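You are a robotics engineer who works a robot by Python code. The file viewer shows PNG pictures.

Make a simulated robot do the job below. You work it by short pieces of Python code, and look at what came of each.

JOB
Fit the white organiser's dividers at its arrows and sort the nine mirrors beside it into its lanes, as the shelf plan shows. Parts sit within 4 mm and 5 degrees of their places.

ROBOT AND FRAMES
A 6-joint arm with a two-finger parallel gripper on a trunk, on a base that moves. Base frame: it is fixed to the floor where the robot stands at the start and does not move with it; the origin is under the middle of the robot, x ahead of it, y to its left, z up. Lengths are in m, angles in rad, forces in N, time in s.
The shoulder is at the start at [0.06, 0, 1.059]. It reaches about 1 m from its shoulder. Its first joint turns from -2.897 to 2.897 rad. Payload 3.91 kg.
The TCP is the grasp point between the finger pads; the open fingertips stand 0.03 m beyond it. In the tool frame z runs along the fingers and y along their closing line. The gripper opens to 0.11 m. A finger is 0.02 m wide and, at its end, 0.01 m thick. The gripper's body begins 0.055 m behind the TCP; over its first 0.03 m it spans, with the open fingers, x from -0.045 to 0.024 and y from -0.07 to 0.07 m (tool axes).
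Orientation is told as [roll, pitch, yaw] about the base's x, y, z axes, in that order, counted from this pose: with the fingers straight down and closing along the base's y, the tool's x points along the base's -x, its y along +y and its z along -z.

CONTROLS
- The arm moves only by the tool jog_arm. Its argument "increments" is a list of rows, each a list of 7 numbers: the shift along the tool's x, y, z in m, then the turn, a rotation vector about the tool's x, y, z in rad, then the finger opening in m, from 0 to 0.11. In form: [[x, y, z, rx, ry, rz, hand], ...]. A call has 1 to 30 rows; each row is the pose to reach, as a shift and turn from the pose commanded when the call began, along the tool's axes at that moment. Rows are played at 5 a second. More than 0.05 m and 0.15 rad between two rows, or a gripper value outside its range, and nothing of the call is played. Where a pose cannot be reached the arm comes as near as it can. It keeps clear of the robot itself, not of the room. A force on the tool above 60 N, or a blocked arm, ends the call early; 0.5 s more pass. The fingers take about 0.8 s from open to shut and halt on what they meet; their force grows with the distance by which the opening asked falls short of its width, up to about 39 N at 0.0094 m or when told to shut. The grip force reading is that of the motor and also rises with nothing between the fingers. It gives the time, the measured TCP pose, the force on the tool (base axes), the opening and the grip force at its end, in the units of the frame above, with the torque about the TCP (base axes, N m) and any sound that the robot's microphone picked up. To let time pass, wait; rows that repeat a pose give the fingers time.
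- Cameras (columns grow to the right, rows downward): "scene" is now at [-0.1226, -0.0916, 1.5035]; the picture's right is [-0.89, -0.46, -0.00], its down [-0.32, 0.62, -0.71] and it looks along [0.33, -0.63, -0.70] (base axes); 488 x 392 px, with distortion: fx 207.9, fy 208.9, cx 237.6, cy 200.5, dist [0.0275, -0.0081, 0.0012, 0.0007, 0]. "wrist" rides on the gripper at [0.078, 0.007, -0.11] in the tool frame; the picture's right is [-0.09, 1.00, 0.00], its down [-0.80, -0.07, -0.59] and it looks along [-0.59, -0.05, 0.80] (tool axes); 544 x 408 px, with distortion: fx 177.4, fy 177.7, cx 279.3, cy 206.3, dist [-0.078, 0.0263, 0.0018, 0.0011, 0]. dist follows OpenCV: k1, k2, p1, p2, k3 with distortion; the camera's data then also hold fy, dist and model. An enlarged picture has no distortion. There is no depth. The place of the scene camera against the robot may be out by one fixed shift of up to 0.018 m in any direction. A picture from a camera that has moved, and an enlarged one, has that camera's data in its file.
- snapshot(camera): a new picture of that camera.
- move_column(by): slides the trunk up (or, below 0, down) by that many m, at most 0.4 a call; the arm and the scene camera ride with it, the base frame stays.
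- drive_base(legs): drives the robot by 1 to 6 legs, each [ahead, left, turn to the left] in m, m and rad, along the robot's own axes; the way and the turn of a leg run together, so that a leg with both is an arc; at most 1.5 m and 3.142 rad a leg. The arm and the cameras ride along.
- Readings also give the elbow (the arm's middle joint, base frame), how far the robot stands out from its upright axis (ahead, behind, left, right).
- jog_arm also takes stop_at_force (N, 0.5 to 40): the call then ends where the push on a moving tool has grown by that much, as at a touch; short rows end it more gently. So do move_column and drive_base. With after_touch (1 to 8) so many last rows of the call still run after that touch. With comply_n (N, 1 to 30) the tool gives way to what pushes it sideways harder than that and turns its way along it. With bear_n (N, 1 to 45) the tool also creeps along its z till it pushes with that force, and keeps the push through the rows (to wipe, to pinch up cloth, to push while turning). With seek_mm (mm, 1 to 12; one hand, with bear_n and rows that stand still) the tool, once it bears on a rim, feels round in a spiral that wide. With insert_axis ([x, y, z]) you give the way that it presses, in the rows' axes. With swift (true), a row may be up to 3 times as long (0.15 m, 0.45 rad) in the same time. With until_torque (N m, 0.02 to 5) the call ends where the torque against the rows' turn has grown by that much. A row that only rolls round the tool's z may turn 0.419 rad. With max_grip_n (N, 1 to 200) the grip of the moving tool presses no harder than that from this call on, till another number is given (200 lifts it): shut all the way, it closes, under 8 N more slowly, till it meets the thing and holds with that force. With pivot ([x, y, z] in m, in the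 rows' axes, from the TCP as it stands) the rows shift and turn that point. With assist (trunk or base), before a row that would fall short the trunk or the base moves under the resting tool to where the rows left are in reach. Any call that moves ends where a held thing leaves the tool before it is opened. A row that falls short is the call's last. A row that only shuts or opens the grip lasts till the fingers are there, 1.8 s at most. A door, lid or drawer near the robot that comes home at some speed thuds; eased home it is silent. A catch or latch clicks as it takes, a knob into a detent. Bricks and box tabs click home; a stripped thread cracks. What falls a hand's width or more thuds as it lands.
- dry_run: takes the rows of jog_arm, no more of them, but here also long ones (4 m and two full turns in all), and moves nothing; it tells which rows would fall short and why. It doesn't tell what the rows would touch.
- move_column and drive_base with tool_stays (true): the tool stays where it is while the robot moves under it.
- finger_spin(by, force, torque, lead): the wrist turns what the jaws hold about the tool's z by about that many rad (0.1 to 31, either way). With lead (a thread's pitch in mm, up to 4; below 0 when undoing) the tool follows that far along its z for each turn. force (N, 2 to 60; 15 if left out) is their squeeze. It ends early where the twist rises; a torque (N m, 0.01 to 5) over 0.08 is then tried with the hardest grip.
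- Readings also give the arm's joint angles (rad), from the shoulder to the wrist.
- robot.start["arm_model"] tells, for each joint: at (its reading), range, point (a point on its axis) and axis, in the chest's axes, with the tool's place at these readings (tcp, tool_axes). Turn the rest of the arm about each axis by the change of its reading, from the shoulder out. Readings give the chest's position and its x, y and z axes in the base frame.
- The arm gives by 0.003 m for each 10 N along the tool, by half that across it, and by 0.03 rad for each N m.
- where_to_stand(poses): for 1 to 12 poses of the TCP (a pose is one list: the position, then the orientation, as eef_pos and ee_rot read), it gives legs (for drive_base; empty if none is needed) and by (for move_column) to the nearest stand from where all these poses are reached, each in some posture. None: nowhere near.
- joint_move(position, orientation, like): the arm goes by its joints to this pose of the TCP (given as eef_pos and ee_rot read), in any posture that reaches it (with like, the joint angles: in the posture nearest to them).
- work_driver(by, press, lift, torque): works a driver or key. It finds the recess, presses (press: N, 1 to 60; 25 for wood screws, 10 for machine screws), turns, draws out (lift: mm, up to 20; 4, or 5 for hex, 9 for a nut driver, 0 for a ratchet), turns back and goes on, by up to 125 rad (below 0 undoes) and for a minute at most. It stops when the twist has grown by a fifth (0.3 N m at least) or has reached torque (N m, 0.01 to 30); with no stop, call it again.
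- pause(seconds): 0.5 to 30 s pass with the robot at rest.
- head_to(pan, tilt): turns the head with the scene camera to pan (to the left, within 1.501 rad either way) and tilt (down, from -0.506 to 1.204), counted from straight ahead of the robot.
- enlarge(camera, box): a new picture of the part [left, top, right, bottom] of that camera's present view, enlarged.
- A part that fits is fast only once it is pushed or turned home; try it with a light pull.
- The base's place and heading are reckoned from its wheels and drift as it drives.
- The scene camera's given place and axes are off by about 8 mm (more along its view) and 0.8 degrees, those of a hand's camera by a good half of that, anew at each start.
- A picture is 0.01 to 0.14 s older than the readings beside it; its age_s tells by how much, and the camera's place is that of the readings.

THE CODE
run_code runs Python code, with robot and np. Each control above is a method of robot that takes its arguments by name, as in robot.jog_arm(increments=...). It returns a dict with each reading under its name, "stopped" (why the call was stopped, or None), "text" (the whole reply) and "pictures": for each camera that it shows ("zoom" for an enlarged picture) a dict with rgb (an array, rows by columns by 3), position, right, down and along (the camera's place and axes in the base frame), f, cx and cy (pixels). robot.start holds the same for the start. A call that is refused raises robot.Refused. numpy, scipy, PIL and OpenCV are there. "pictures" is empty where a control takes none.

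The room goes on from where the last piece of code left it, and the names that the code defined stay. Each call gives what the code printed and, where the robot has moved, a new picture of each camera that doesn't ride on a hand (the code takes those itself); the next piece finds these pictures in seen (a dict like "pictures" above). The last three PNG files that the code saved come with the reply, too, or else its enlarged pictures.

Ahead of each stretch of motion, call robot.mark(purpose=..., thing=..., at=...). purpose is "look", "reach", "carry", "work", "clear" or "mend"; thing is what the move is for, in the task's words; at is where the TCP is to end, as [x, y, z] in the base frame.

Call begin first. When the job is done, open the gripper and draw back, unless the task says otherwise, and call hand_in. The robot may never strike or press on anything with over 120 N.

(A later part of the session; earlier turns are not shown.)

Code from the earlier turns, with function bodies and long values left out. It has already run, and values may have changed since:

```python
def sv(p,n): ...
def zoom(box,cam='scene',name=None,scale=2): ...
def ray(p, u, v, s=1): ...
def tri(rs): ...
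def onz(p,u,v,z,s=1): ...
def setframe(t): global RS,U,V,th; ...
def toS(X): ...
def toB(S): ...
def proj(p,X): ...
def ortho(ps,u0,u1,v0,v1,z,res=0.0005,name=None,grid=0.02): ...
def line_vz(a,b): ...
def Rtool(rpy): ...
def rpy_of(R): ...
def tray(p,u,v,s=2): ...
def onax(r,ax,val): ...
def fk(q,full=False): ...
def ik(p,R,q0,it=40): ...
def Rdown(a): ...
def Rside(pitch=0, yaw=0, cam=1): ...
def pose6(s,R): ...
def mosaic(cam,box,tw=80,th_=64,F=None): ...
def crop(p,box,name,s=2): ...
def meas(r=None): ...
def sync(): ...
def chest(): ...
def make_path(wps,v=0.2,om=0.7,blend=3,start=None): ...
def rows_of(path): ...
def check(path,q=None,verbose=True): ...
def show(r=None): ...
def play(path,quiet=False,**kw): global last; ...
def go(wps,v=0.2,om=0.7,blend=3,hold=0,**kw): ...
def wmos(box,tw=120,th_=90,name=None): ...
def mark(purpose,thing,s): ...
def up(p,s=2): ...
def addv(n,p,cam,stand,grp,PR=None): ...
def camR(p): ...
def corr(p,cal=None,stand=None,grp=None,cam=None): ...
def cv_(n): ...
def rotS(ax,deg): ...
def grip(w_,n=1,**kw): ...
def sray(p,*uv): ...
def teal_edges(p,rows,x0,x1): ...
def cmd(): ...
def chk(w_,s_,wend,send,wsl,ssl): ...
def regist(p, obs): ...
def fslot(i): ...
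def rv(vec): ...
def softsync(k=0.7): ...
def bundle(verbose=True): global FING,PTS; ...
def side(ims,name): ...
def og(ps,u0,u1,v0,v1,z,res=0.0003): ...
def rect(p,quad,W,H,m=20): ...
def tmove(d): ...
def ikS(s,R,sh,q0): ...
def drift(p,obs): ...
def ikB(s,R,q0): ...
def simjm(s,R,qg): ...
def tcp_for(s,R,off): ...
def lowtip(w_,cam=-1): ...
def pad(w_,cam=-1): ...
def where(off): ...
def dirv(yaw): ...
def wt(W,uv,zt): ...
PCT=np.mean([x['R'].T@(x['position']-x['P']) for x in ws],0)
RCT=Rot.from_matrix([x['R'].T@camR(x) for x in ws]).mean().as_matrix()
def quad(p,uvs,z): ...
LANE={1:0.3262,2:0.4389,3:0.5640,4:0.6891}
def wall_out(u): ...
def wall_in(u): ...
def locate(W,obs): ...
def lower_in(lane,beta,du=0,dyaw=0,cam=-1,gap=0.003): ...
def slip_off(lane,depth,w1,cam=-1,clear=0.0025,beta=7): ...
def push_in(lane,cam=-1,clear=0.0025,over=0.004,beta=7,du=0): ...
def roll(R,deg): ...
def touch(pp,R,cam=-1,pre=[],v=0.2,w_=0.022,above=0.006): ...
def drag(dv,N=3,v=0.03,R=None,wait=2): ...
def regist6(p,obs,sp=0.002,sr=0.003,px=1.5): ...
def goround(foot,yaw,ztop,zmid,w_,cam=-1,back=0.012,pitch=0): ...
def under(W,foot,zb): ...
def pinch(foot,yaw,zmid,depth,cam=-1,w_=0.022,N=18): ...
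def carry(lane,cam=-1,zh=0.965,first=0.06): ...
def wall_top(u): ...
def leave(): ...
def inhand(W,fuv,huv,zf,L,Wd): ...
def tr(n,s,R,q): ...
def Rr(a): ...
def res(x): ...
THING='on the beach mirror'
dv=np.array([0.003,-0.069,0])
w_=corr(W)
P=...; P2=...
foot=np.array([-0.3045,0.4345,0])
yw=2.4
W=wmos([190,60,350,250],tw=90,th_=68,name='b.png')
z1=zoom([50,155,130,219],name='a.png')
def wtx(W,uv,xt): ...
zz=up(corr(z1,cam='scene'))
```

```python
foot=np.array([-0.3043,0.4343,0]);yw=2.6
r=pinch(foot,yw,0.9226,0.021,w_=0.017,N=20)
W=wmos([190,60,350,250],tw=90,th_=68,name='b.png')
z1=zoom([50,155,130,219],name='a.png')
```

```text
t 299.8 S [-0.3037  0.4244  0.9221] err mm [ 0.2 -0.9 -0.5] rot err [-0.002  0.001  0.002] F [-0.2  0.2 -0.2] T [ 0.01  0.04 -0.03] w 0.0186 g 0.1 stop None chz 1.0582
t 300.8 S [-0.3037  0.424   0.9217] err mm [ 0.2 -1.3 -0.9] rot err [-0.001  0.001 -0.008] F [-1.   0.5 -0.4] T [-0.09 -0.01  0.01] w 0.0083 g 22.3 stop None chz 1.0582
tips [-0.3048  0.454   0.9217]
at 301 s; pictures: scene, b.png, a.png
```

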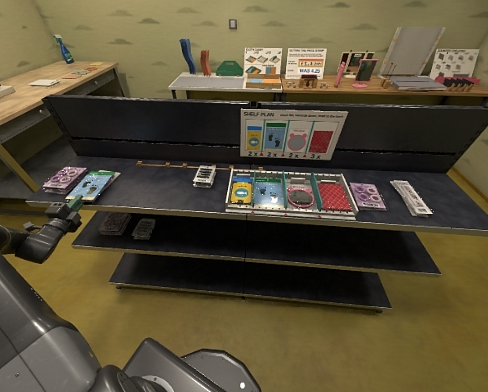

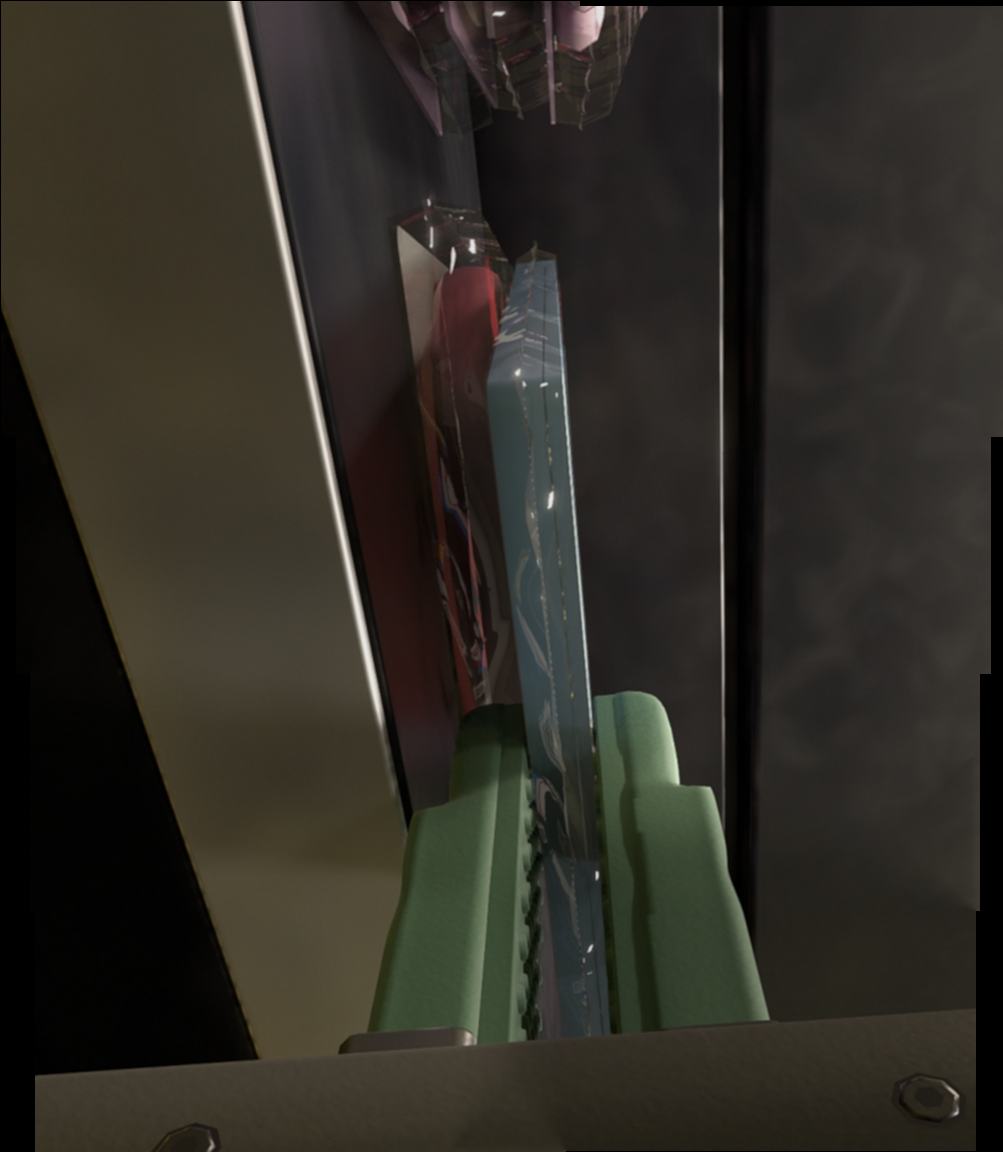

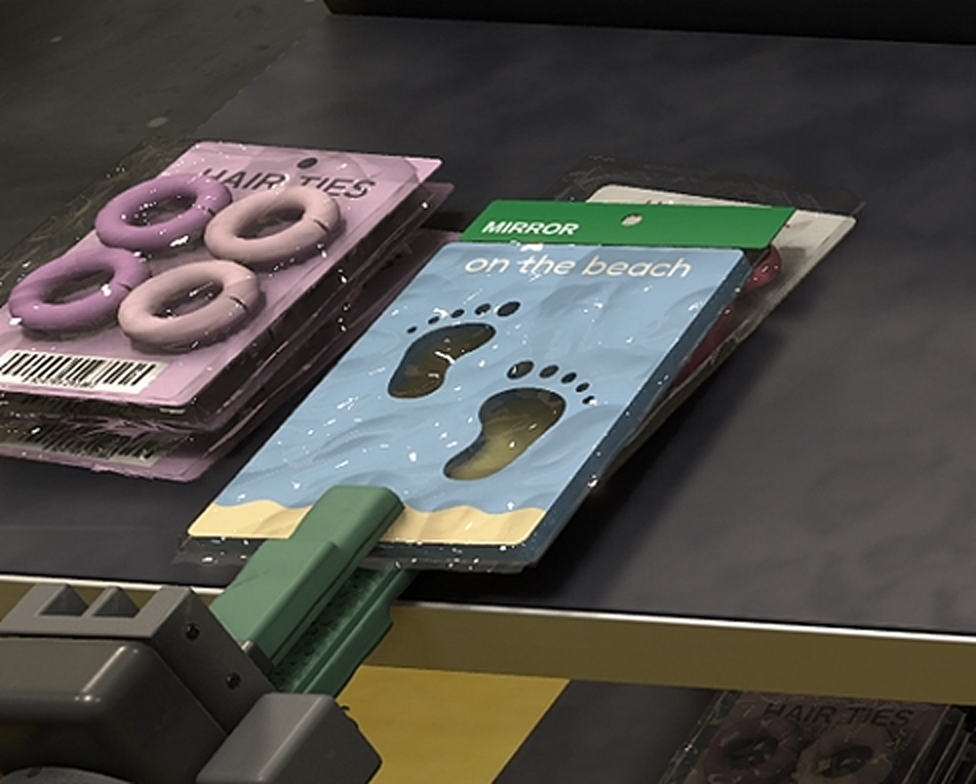

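```python
off,ang=inhand(W,(525,382),(535,260),0.0135,0.149,0.110)
zz=up(corr(z1,cam='scene'));Q=quad(zz,[(184,535),(524,546),(743,248),(446,244)],0.9258)
print('finger top tip centre (scene)',toS(onz(zz,367,486,0.9355)),'reading',where([0,0.0138,0.029]))
r=carry(2)
W=wmos([190,60,350,250],tw=90,th_=68,name='b.png')
z2=zoom([235,155,305,211],name='a.png')
zA_new=zoom([70,155,130,203],name='c.png')
```

```text
offset to the left 0.0004, yaw in hand 0.06
foot [-0.3025  0.4363  0.9258] head [-0.3092  0.588   0.9258] len 0.1518 wid 0.1098 yaw 2.54 2.78
finger top tip centre (scene) [-0.3023  0.4515  0.9355] reading [-0.3048  0.453   0.9355]
rows 22 ik err 0.0001 max dq [0.13 0.05 0.   0.12 0.13 0.03 0.08] 
 qmin [ 0.21  0.94  0.    1.09 -0.56 -1.38  0.83] qmax [ 1.72  1.23  0.    1.99  1.11 -1.1   1.72] qend [ 1.72  1.05  0.    1.8  -0.56 -1.33  1.72]
every row is in reach
t 306.4 S [0.4384 0.4147 0.9646] err mm [-0.5 -1.8 -0.4] rot err [ 0.005  0.004 -0.   ] F [-0.6  0.3 -0.8] T [-0.08 -0.02  0.04] w 0.0083 g 22.0 stop None chz 1.0591
at 306 s; pictures: scene, b.png, a.png, c.png
```

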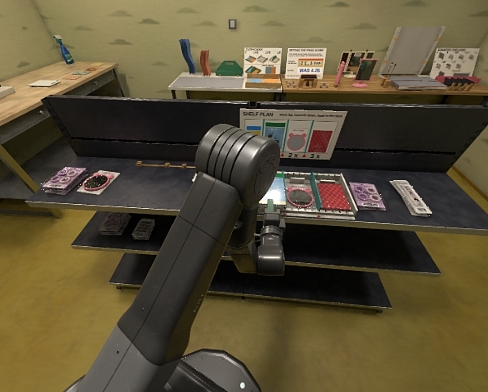

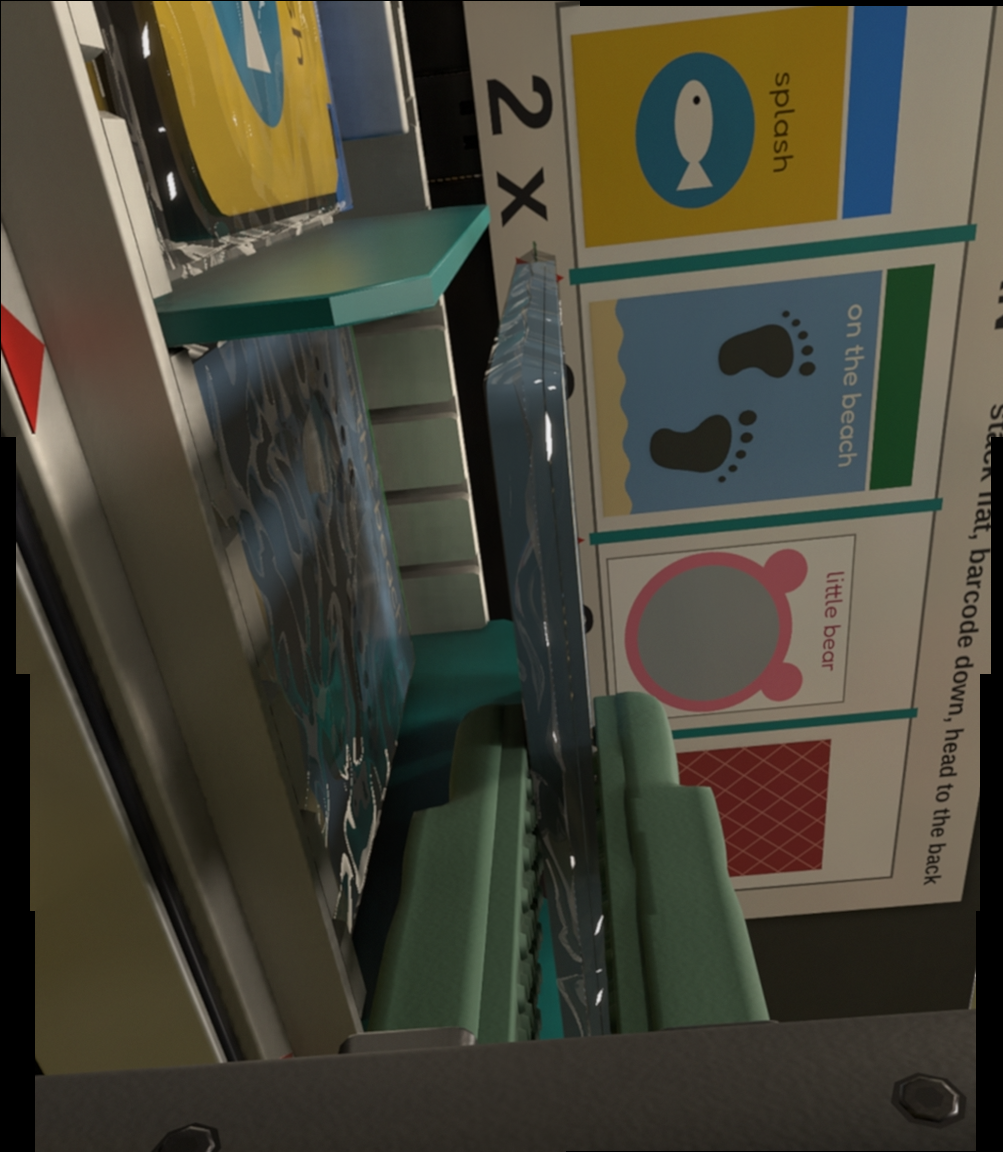

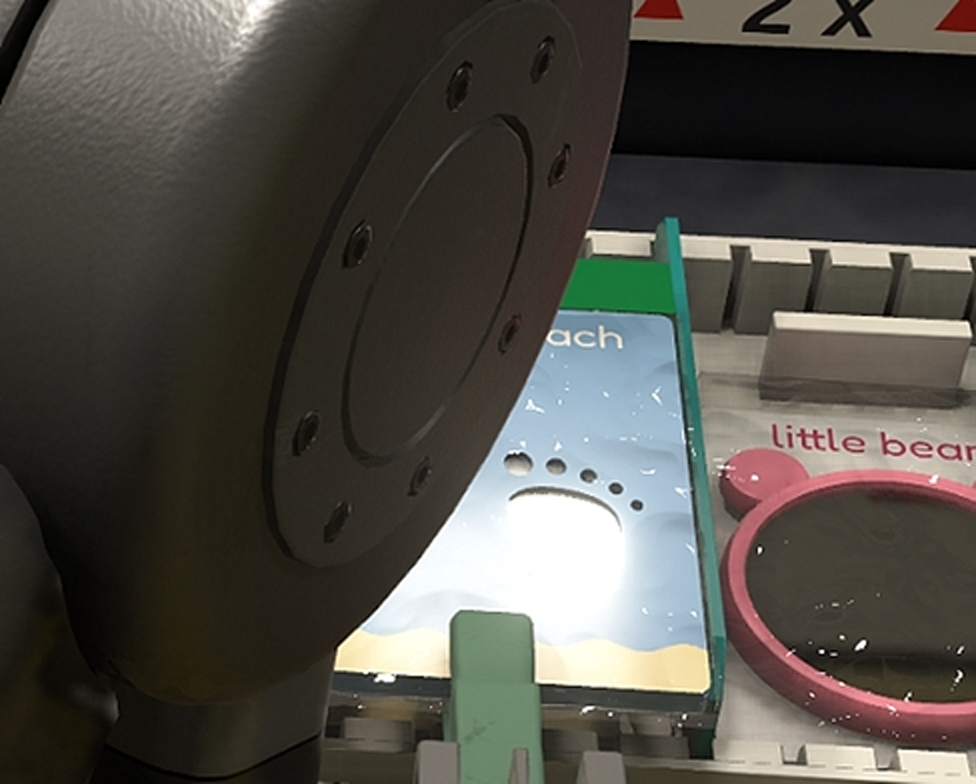

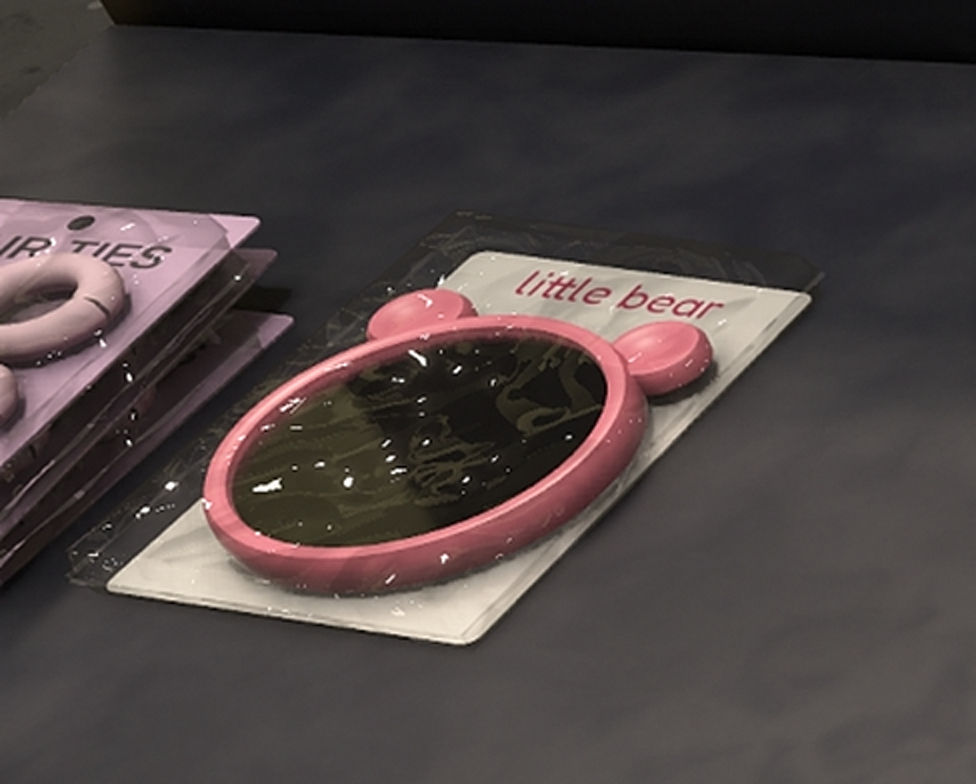

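```python
zz=up(corr(z2,cam='scene'))
P=np.array([toS(onz(zz,*uv,0.969)) for uv in [(675,316),(710,695)]]);print(P.round(4),'finger',toS(onz(zz,492,612,0.9785)).round(4),'div2',toS(onz(zz,666,218,0.9555)).round(4))
assert abs(P[:,0].mean()-0.055-LANE[2])<0.002
softsync(0.9)
r=lower_in(2,2.0,du=0.0002,dyaw=0)
W=wmos([190,60,350,250],tw=90,th_=68,name='b.png')
z2=zoom([235,160,305,216],name='a.png')
```

```text
[[0.4958 0.5816 0.969 ]
 [0.4935 0.428  0.969 ]] finger [0.438  0.444  0.9785] div2 [0.4998 0.6475 0.9555]
t 307.6 S [0.4388 0.418  0.9286] err mm [-0.2  0.5 -1.8] rot err [ 0.003 -0.002 -0.002] F [-0.2 -0.1 -1.2] T [-0.14  0.01  0.  ] w 0.0083 g 22.1 stop None chz 1.0592
t 309.1 S [0.4381 0.4188 0.9236] err mm [0. 0. 0.] rot err [0. 0. 0.] F [ 0.3 -0.2 -0.4] T [-0.08  0.01  0.  ] w 0.0083 g 22.4 stop stopped in row 5: the force on the tool changed by as much as was asked; the commanded pose now lies on the row's line, as far along as the tool got chz 1.0591
pad tip [0.4384 0.4486 0.9185] aim [0.4391 0.4473 0.9182]
at 309 s; pictures: scene, b.png, a.png
```

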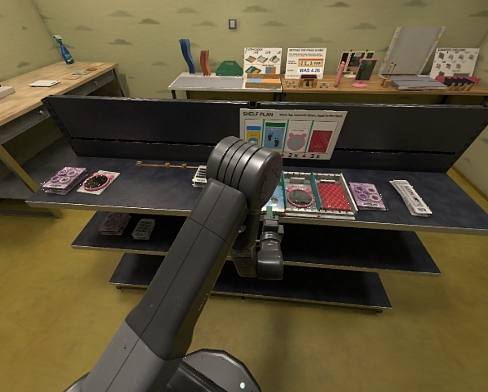

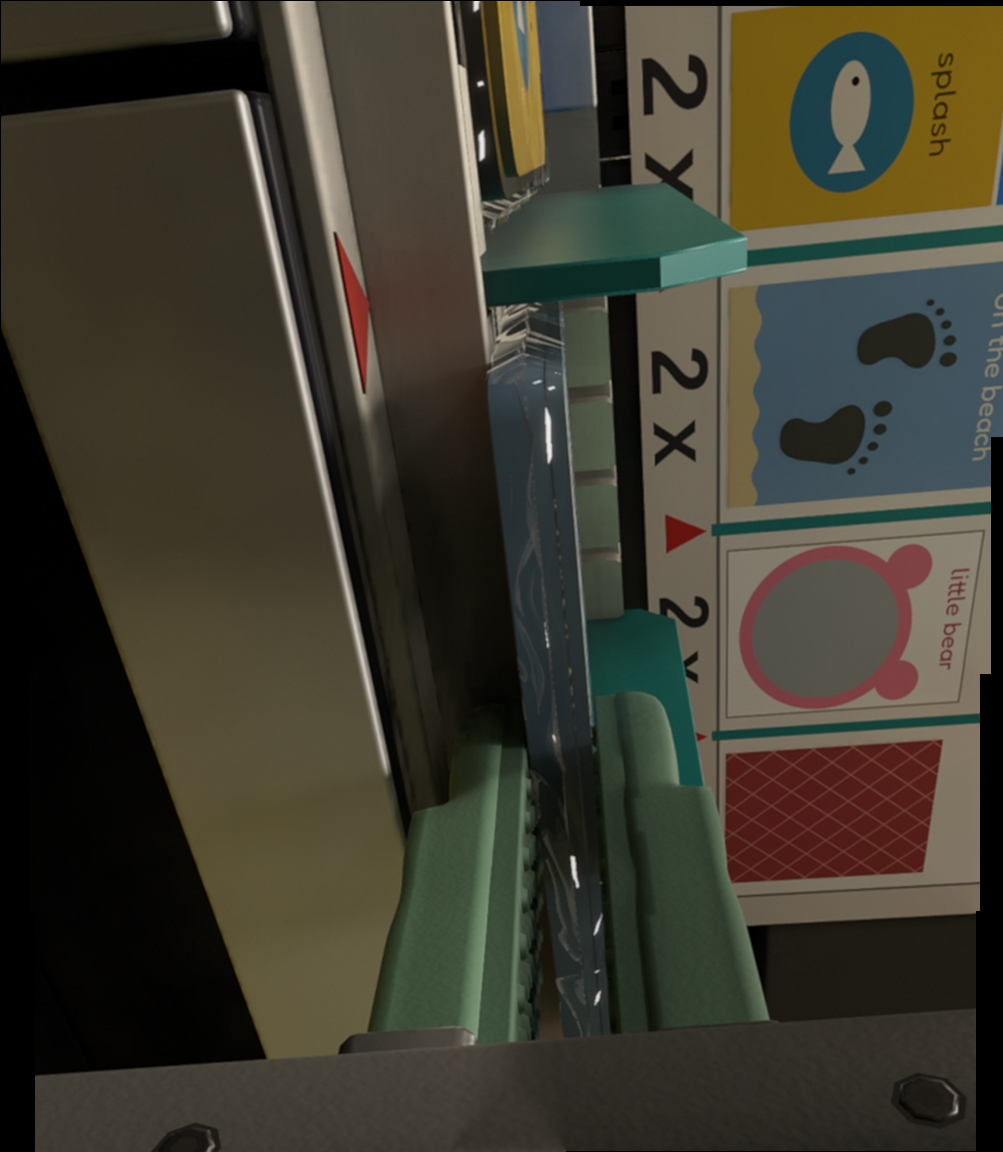

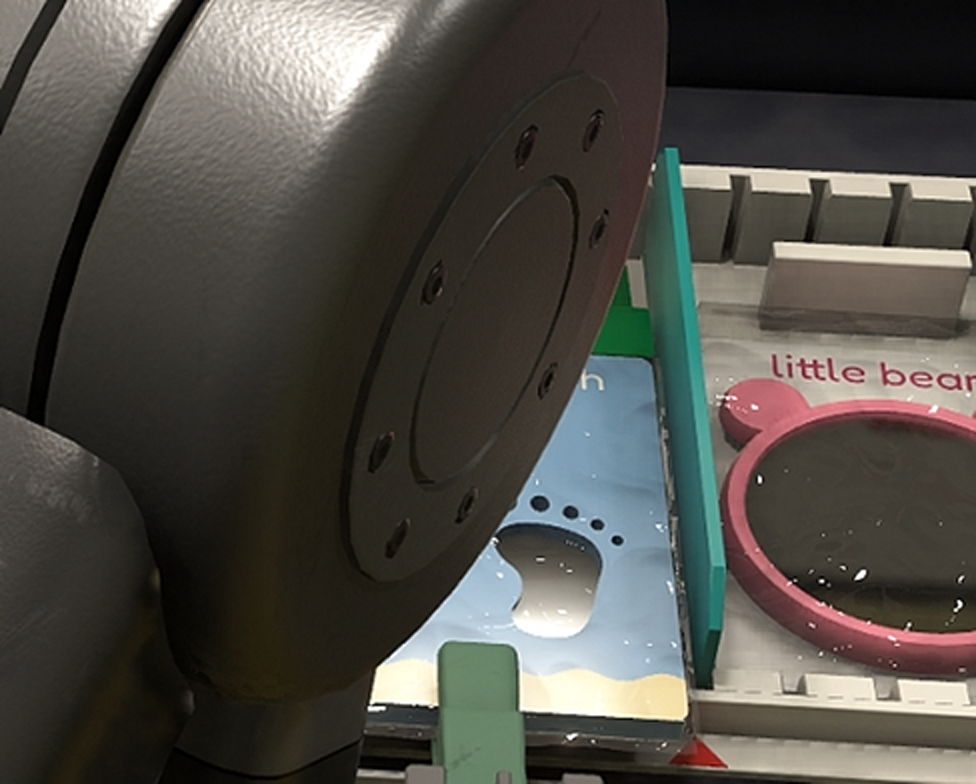

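```python
zz=up(corr(z2,cam='scene'))
P=np.array([toS(onz(zz,651,358,0.9222)),toS(onz(zz,686,721,0.9275))]);print(P.round(4),'hdr2',toS(onz(zz,647,309,0.917)).round(4),'hdr1',toS(onz(zz,627,268,0.908)).round(4))
assert abs(P[:,0].mean()-0.055-LANE[2])<0.0025
mark('work',THING,[LANE[2],0.4377,0.9415])
slip_off(2,0.021,0.0145,clear=0.003)
r=push_in(2,clear=0.0025,over=0.0045,du=0.0005)
W=wmos([190,60,350,250],tw=90,th_=68,name='b.png')
z2=zoom([235,160,305,216],name='a.png')
```

```text
[[0.4959 0.5864 0.9222]
 [0.4941 0.4329 0.9275]] hdr2 [0.4974 0.6159 0.917 ] hdr1 [0.4943 0.6471 0.908 ]
t 309.6 S [0.4382 0.4191 0.9239] err mm [0.  0.3 0.3] rot err [-0.002  0.    -0.   ] F [0.6 0.2 0.9] T [ 0.01 -0.01 -0.01] w 0.0143 g 0.1 stop None chz 1.0592
t 311.3 S [0.4396 0.3866 0.942 ] err mm [ 0.9 -1.1  0.5] rot err [-0.005  0.001 -0.002] F [-0.2 -0.2 -0.1] T [-0.02  0.03  0.02] w 0.0143 g 0.0 stop None chz 1.0592
pad tip [0.4398 0.4155 0.9311]
t 313.8 S [0.439  0.4366 0.9417] err mm [-0.2 -1.1  0.8] rot err [-0.005 -0.001 -0.002] F [-0.5  0.2 -0.1] T [-0.01  0.    0.02] w 0.0143 g 0.0 stop None chz 1.0591
pad tip [0.4392 0.4655 0.9308] wall in 0.4621055
at 314 s; pictures: scene, b.png, a.png
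```

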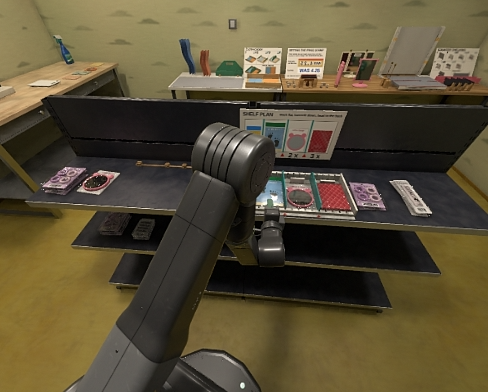

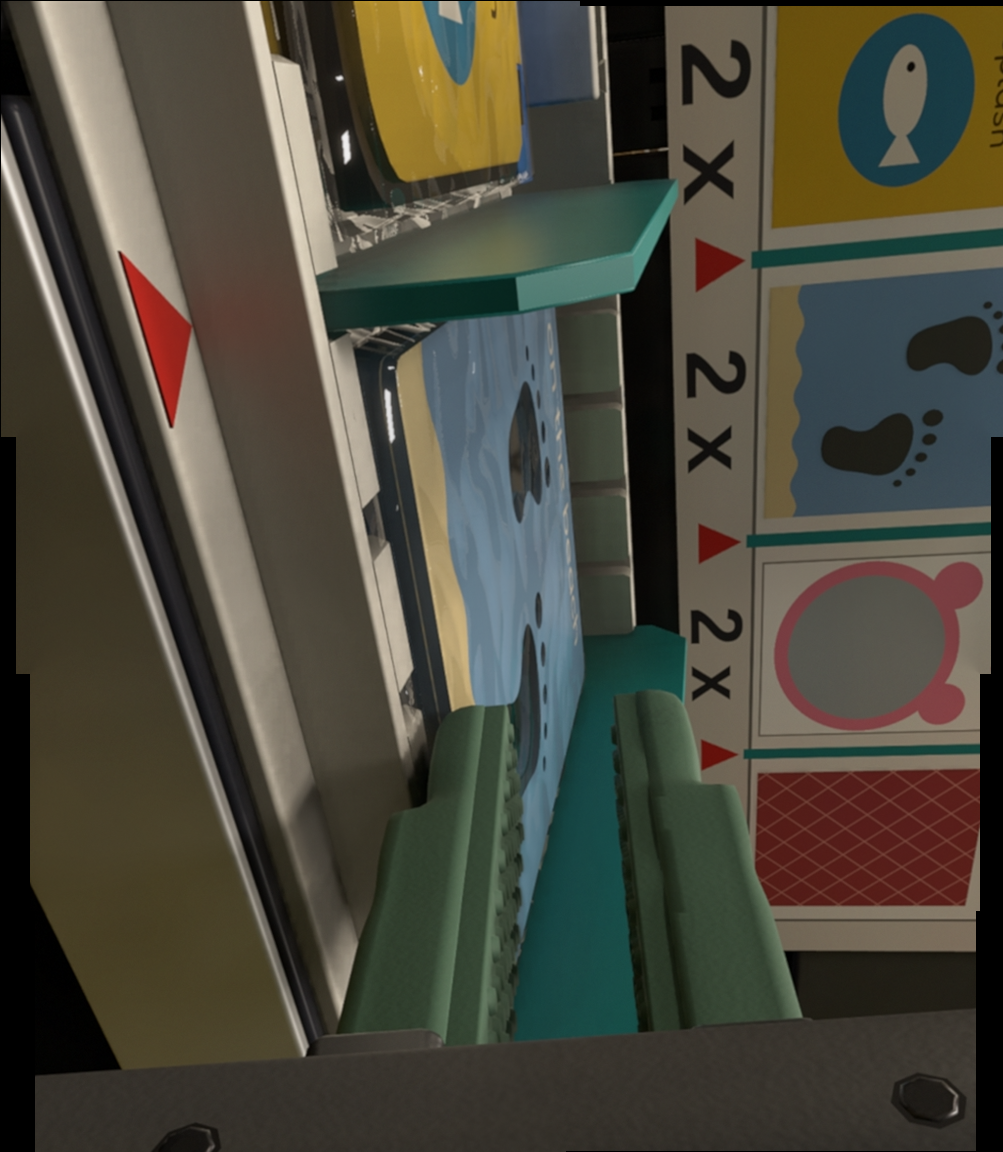

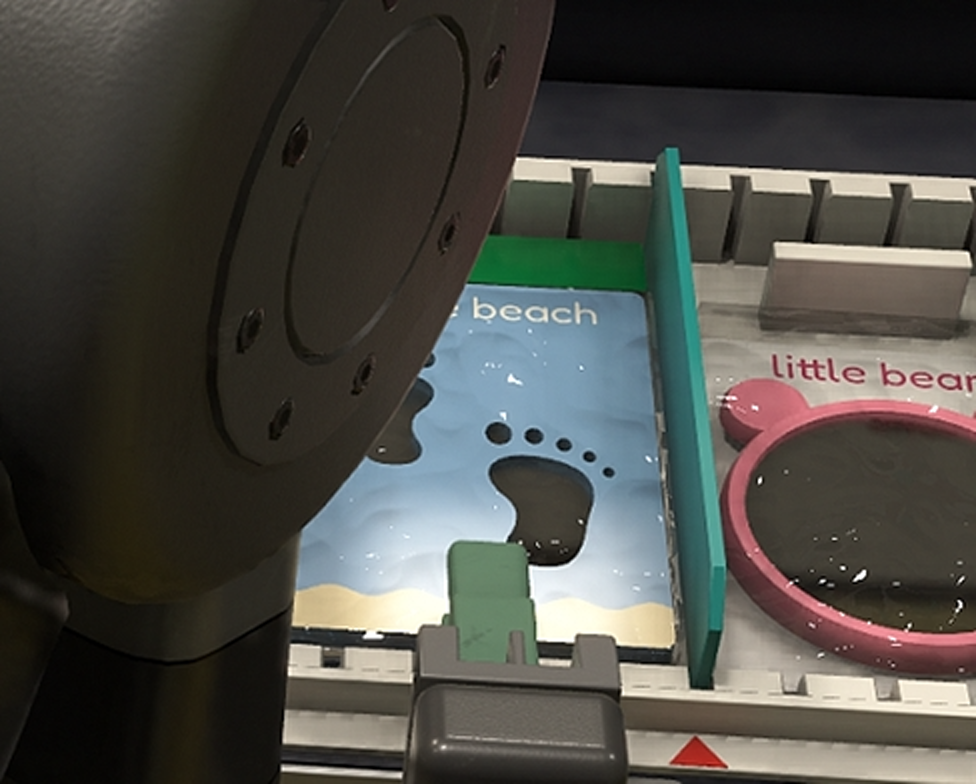

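```python
zz=up(corr(z2,cam='scene'))
P=np.array([toS(onz(zz,644,293,0.9205)),toS(onz(zz,674,648,0.9205)),toS(onz(zz,293,626,0.9205))]);print(P.round(4),'hdr2',toS(onz(zz,642,243,0.9165)).round(4))
zA=up(corr(zA_new,cam='scene'))
for z_ in (0.901,0.9025):
    Q=quad(zA,[(102,588),(473,646),(814,294),(473,249)],z_);print(Q.round(4))
```

```text
[[0.4961 0.6193 0.9205]
 [0.4944 0.4662 0.9205]
 [0.3901 0.4664 0.9205]] hdr2 [0.498  0.6494 0.9165]
foot [-0.3185  0.5003  0.901 ] head [-0.302   0.6488  0.901 ] len 0.1494 wid 0.1099 yaw -6.31 -6.91
[[-0.3729  0.5071  0.901 ]
 [-0.2641  0.4935  0.901 ]
 [-0.2473  0.6423  0.901 ]
 [-0.3568  0.6552  0.901 ]]
foot [-0.3167  0.4988  0.9025] head [-0.3004  0.6469  0.9025] len 0.1490 wid 0.1096 yaw -6.31 -6.91
[[-0.371   0.5056  0.9025]
 [-0.2625  0.492   0.9025]
 [-0.2458  0.6405  0.9025]
 [-0.3549  0.6533  0.9025]]
at 314 s; pictures: none, as the robot has not moved
```

```python
THING='little bear mirror'
softsync(0.6)
yw=-6.5;foot=np.array([-0.319,0.4995,0]);pp=foot+0.062*dirv(yw)+[0,0,0.917];Rt_=Rside(27,yw,-1)
mark('reach',THING,tcp_for(pp,Rt_,lowtip(0.026)))
r=touch(pp,Rt_,pre=[leave(),([0.25,0.42,0.985],Rside(10,-2,-1),0.026),([-0.22,0.49,0.99],Rside(24,yw,-1),0.026)],v=0.23,w_=0.026,above=0.011)
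z1=zoom([60,150,140,214],name='a.png')
zo=zoom([210,155,300,227],name='c.png')
```

```text
rows 21 ik err 0.0000 max dq [0.13 0.09 0.   0.18 0.17 0.07 0.16] 
 qmin [ 0.42  0.81  0.    0.61 -0.56 -1.2  -0.08] qmax [ 1.71  1.22  0.    1.98  1.98 -0.71  1.74] qend [ 0.42  1.22  0.    0.61  1.97 -0.83 -0.07]
t 318.9 S [-0.3126  0.5442  0.9602] err mm [ 1.  -2.2 -0.6] rot err [0.001 0.001 0.001] F [0.2 0.2 0. ] T [-0.05 -0.06  0.04] w 0.0245 g 0.1 stop None chz 1.0579
t 320.8 S [-0.3128  0.5461  0.9485] err mm [0. 0. 0.] rot err [0. 0. 0.] F [-1.1  1.8  3.2] T [0.08 0.01 0.01] w 0.0268 g 0.0 stop stopped in row 6: the force on the tool changed by as much as was asked; the commanded pose now lies on the row's line, as far along as the tool got chz 1.0579
tip [-0.3112  0.5609  0.9158]
at 321 s; pictures: scene, a.png, c.png
```

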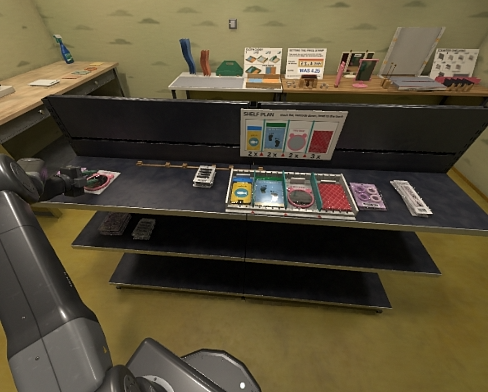

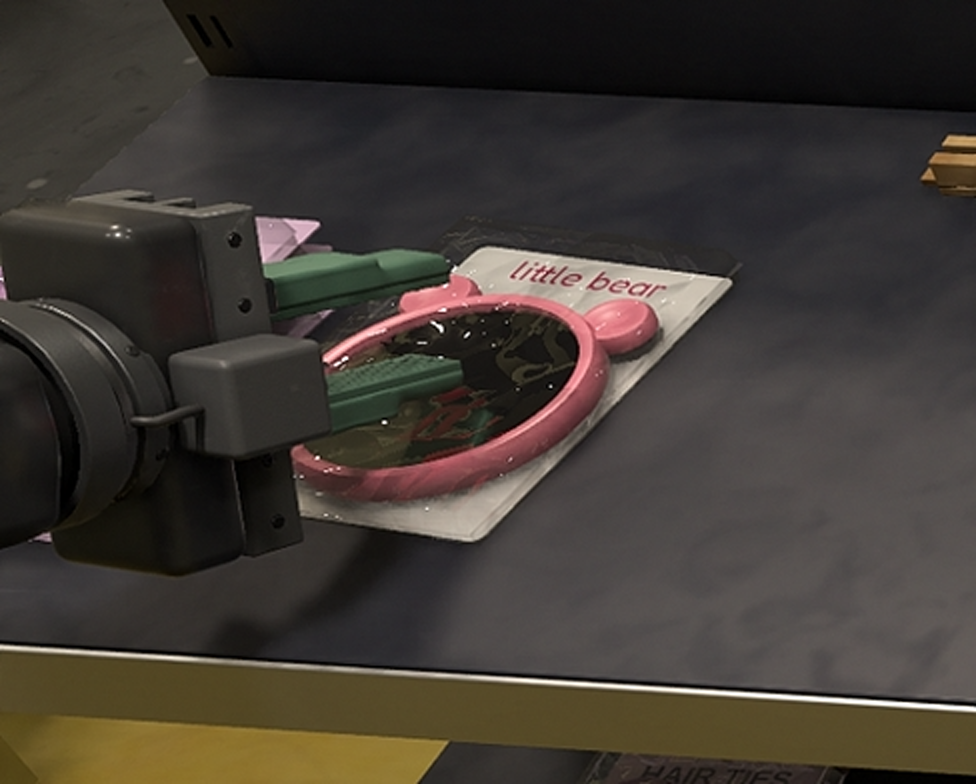

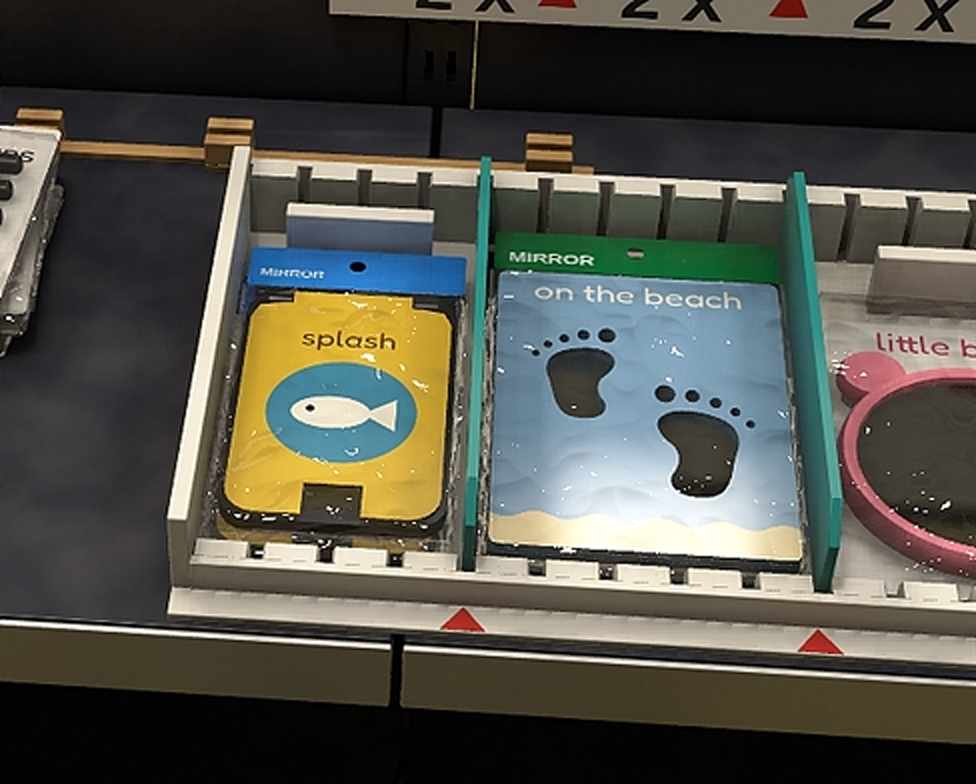

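```python
dv=np.array([0.004,-0.098,0])
mark('work',THING,cmd()+dv)
r=drag(dv,v=0.04)
print(where(lowtip(0.026)))
z1=zoom([50,160,130,224],name='a.png')
W=wmos([150,40,390,250],name='b.png')
```

```text
t 324.2 S [-0.3085  0.4477  0.9496] err mm [ 0.3 -0.4  1.1] rot err [-0.005 -0.002  0.003] F [1.  1.5 3.4] T [ 0.1  -0.04  0.01] w 0.0268 g 0.1 stop None chz 1.0579
[-0.3069  0.4623  0.9168]
at 324 s; pictures: scene, a.png, b.png
```

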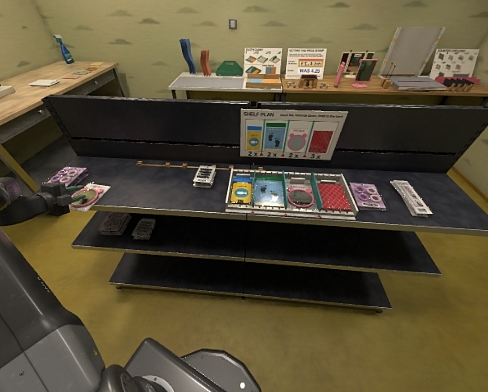

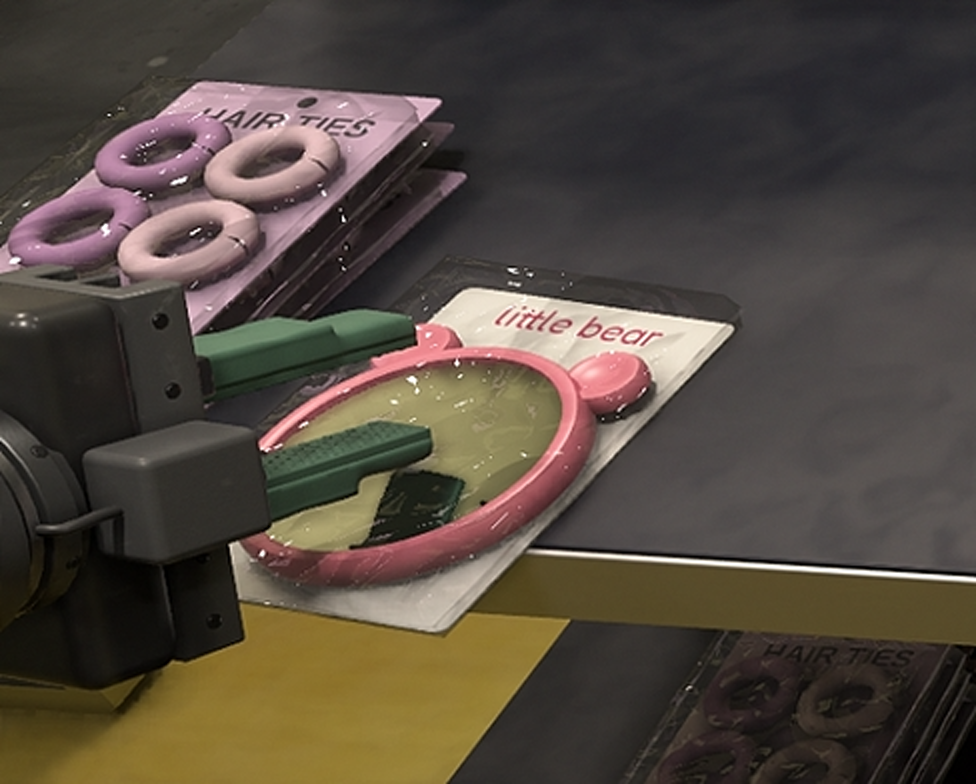

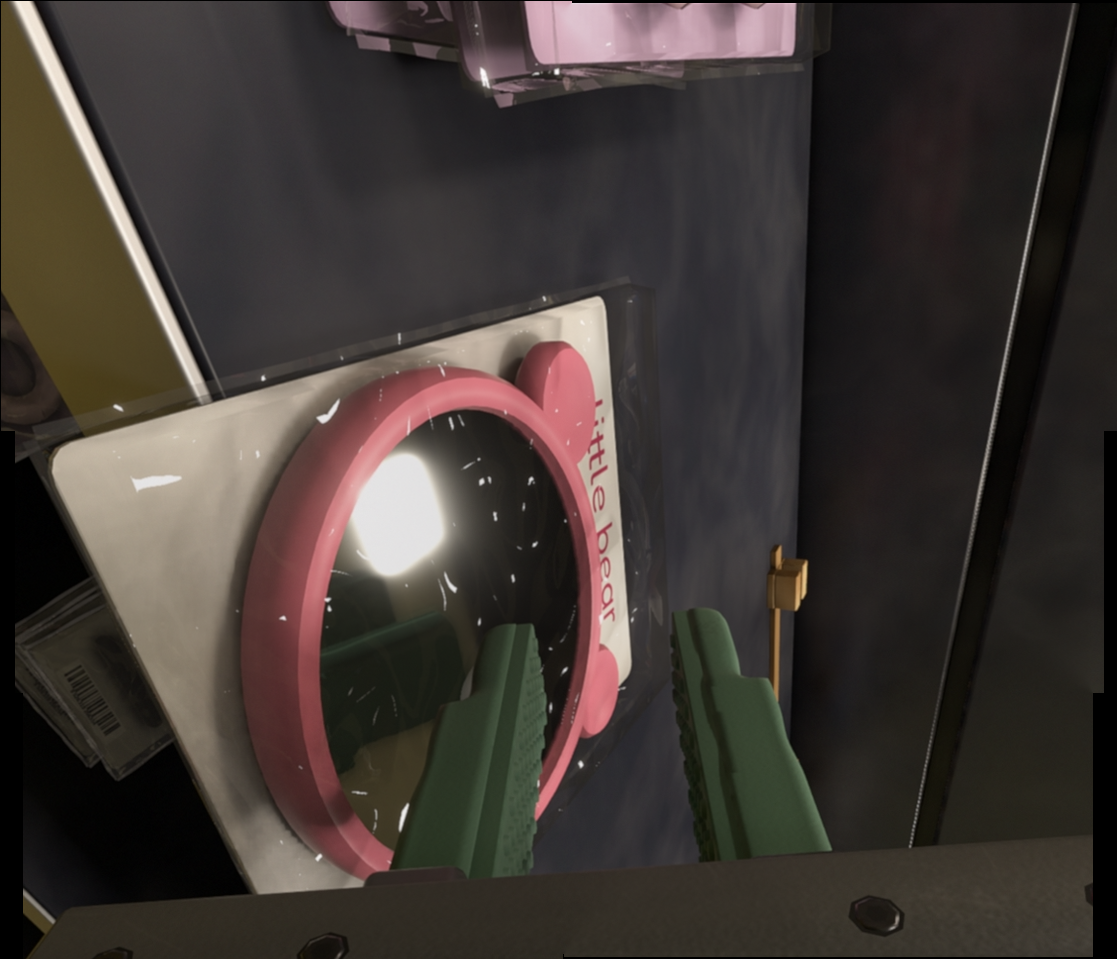

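```python
w_=corr(W);zz=up(corr(z1,cam='scene'))
z_=0.9015
P=np.array([toS(onz(w_,*uv,z_)) for uv in [(40,450),(603,293),(633,675),(256,893)]]);print(P.round(4))
d=P[1]-P[0];y1=np.degrees(np.arctan2(-d[0],d[1]));print('yaw',y1,'len',np.linalg.norm(d),'wid',np.linalg.norm(P[2]-P[1]),'edge',toS(onz(w_,208,388,0.9005)))
P2=np.array([toS(onz(zz,*uv,z_)) for uv in [(443,634),(738,324),(465,286)]]);print(P2.round(4))
d=P2[1]-P2[0];y2=np.degrees(np.arctan2(-d[0],d[1]));print('yaw',y2)
yw=(y1+y2)/2;foot=P[0]+0.055*dirv(yw-90);foot[2]=0;print(foot,(P[0]+P2[0])/2)
assert abs(foot[1]-0.401)<0.004 and abs(foot[0]+0.315)<0.004
mark('reach',THING,tcp_for(foot+0.027*dirv(yw)+[0,0,0.9085],Rside(0,yw,-1),[0,0,0.03]))
r=goround(foot,yw,0.917,0.9085,0.027,back=0.012)
print(where([0,0,0.03]))
W=wmos([190,60,350,250],tw=90,th_=68,name='b.png')
z1=zoom([50,165,130,229],name='a.png')
```

```text
[[-0.3717  0.4108  0.9015]
 [-0.3543  0.5573  0.9015]
 [-0.2433  0.5459  0.9015]
 [-0.2989  0.4016  0.9015]]
yaw -6.7568779717067375 len 0.1475626519019399 wid 0.11159144900896908 edge [-0.3702  0.4367  0.9005]
[[-0.2602  0.3955  0.9015]
 [-0.2433  0.5451  0.9015]
 [-0.3518  0.5571  0.9015]]
yaw -6.425724385609418
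[-0.317   0.4045  0.    ] [-0.3159  0.4031  0.9015]
t 326.7 S [-0.3226  0.3616  0.9107] err mm [-0.8 -1.1  2.2] rot err [-0.005 -0.002  0.003] F [0.1 0.2 0.5] T [ 0.02  0.01 -0.01] w 0.0271 g 0.1 stop None chz 1.058
[-0.3192  0.3914  0.9106]
at 327 s; pictures: scene, b.png, a.png
```

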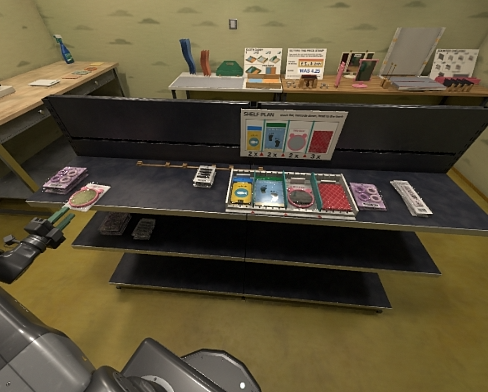

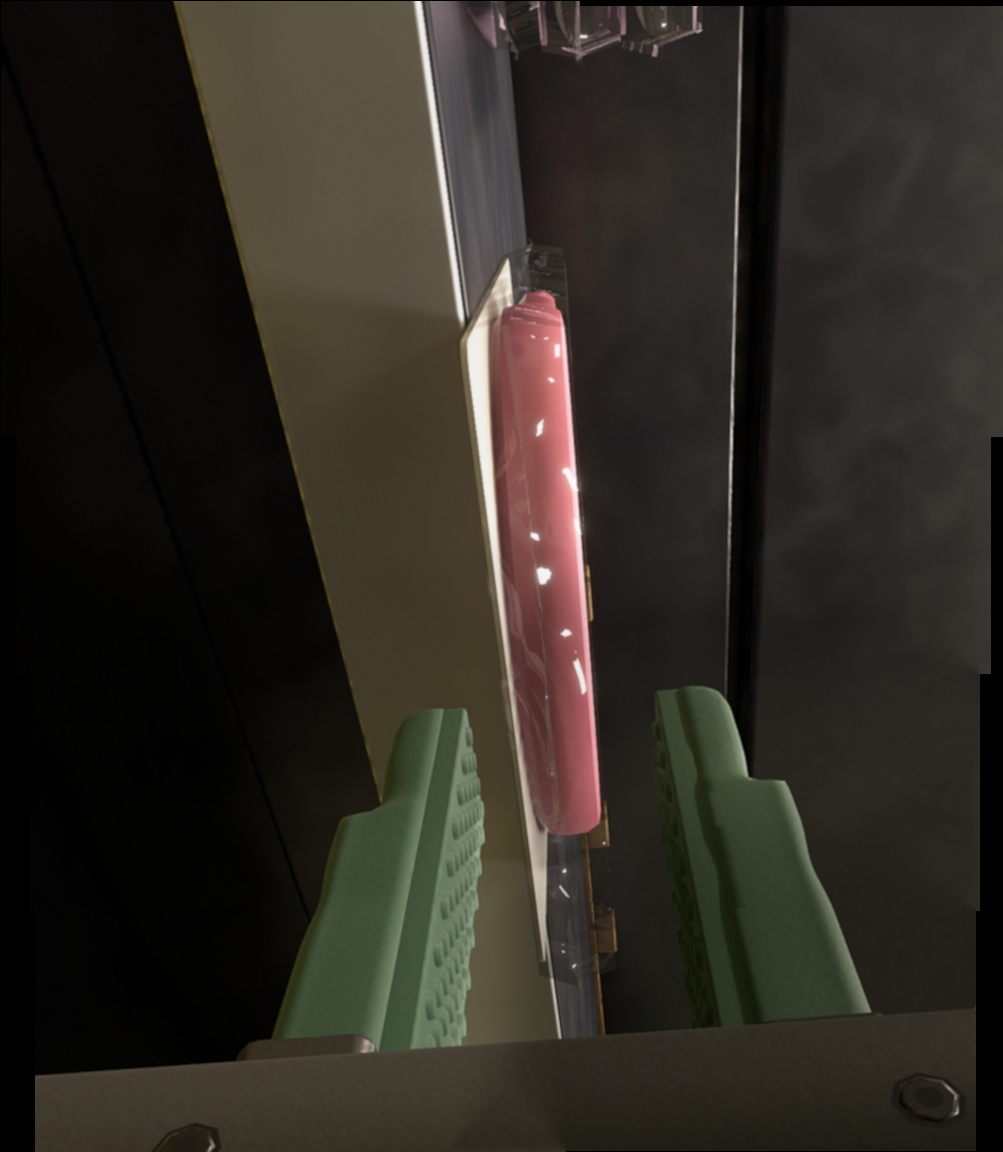

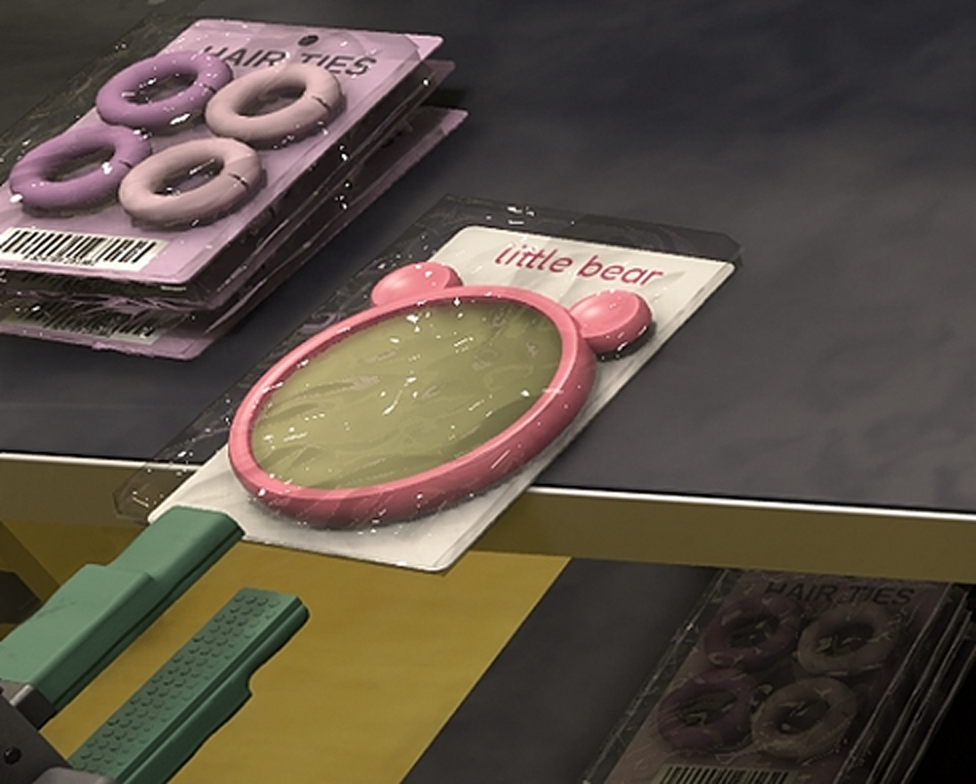

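```python
r=pinch(foot,yw,0.9087,0.0255,w_=0.027,N=20)
W=wmos([190,60,350,250],tw=90,th_=68,name='b.png')
z1=zoom([50,165,130,229],name='a.png')
```

```text
t 329.0 S [-0.3183  0.3993  0.907 ] err mm [-0.8 -0.7 -1.7] rot err [-0.005 -0.002  0.003] F [-0.1  0.1  0.6] T [ 0.03  0.02 -0.02] w 0.0271 g 0.0 stop None chz 1.0581
t 330.1 S [-0.3182  0.3993  0.9069] err mm [-0.6 -0.7 -1.8] rot err [-0.001 -0.005  0.006] F [-0.4 -0.1 -0.3] T [0.07 0.01 0.01] w 0.0141 g 19.9 stop None chz 1.0581
tips [-0.3149  0.4291  0.9069]
at 330 s; pictures: scene, b.png, a.png
```

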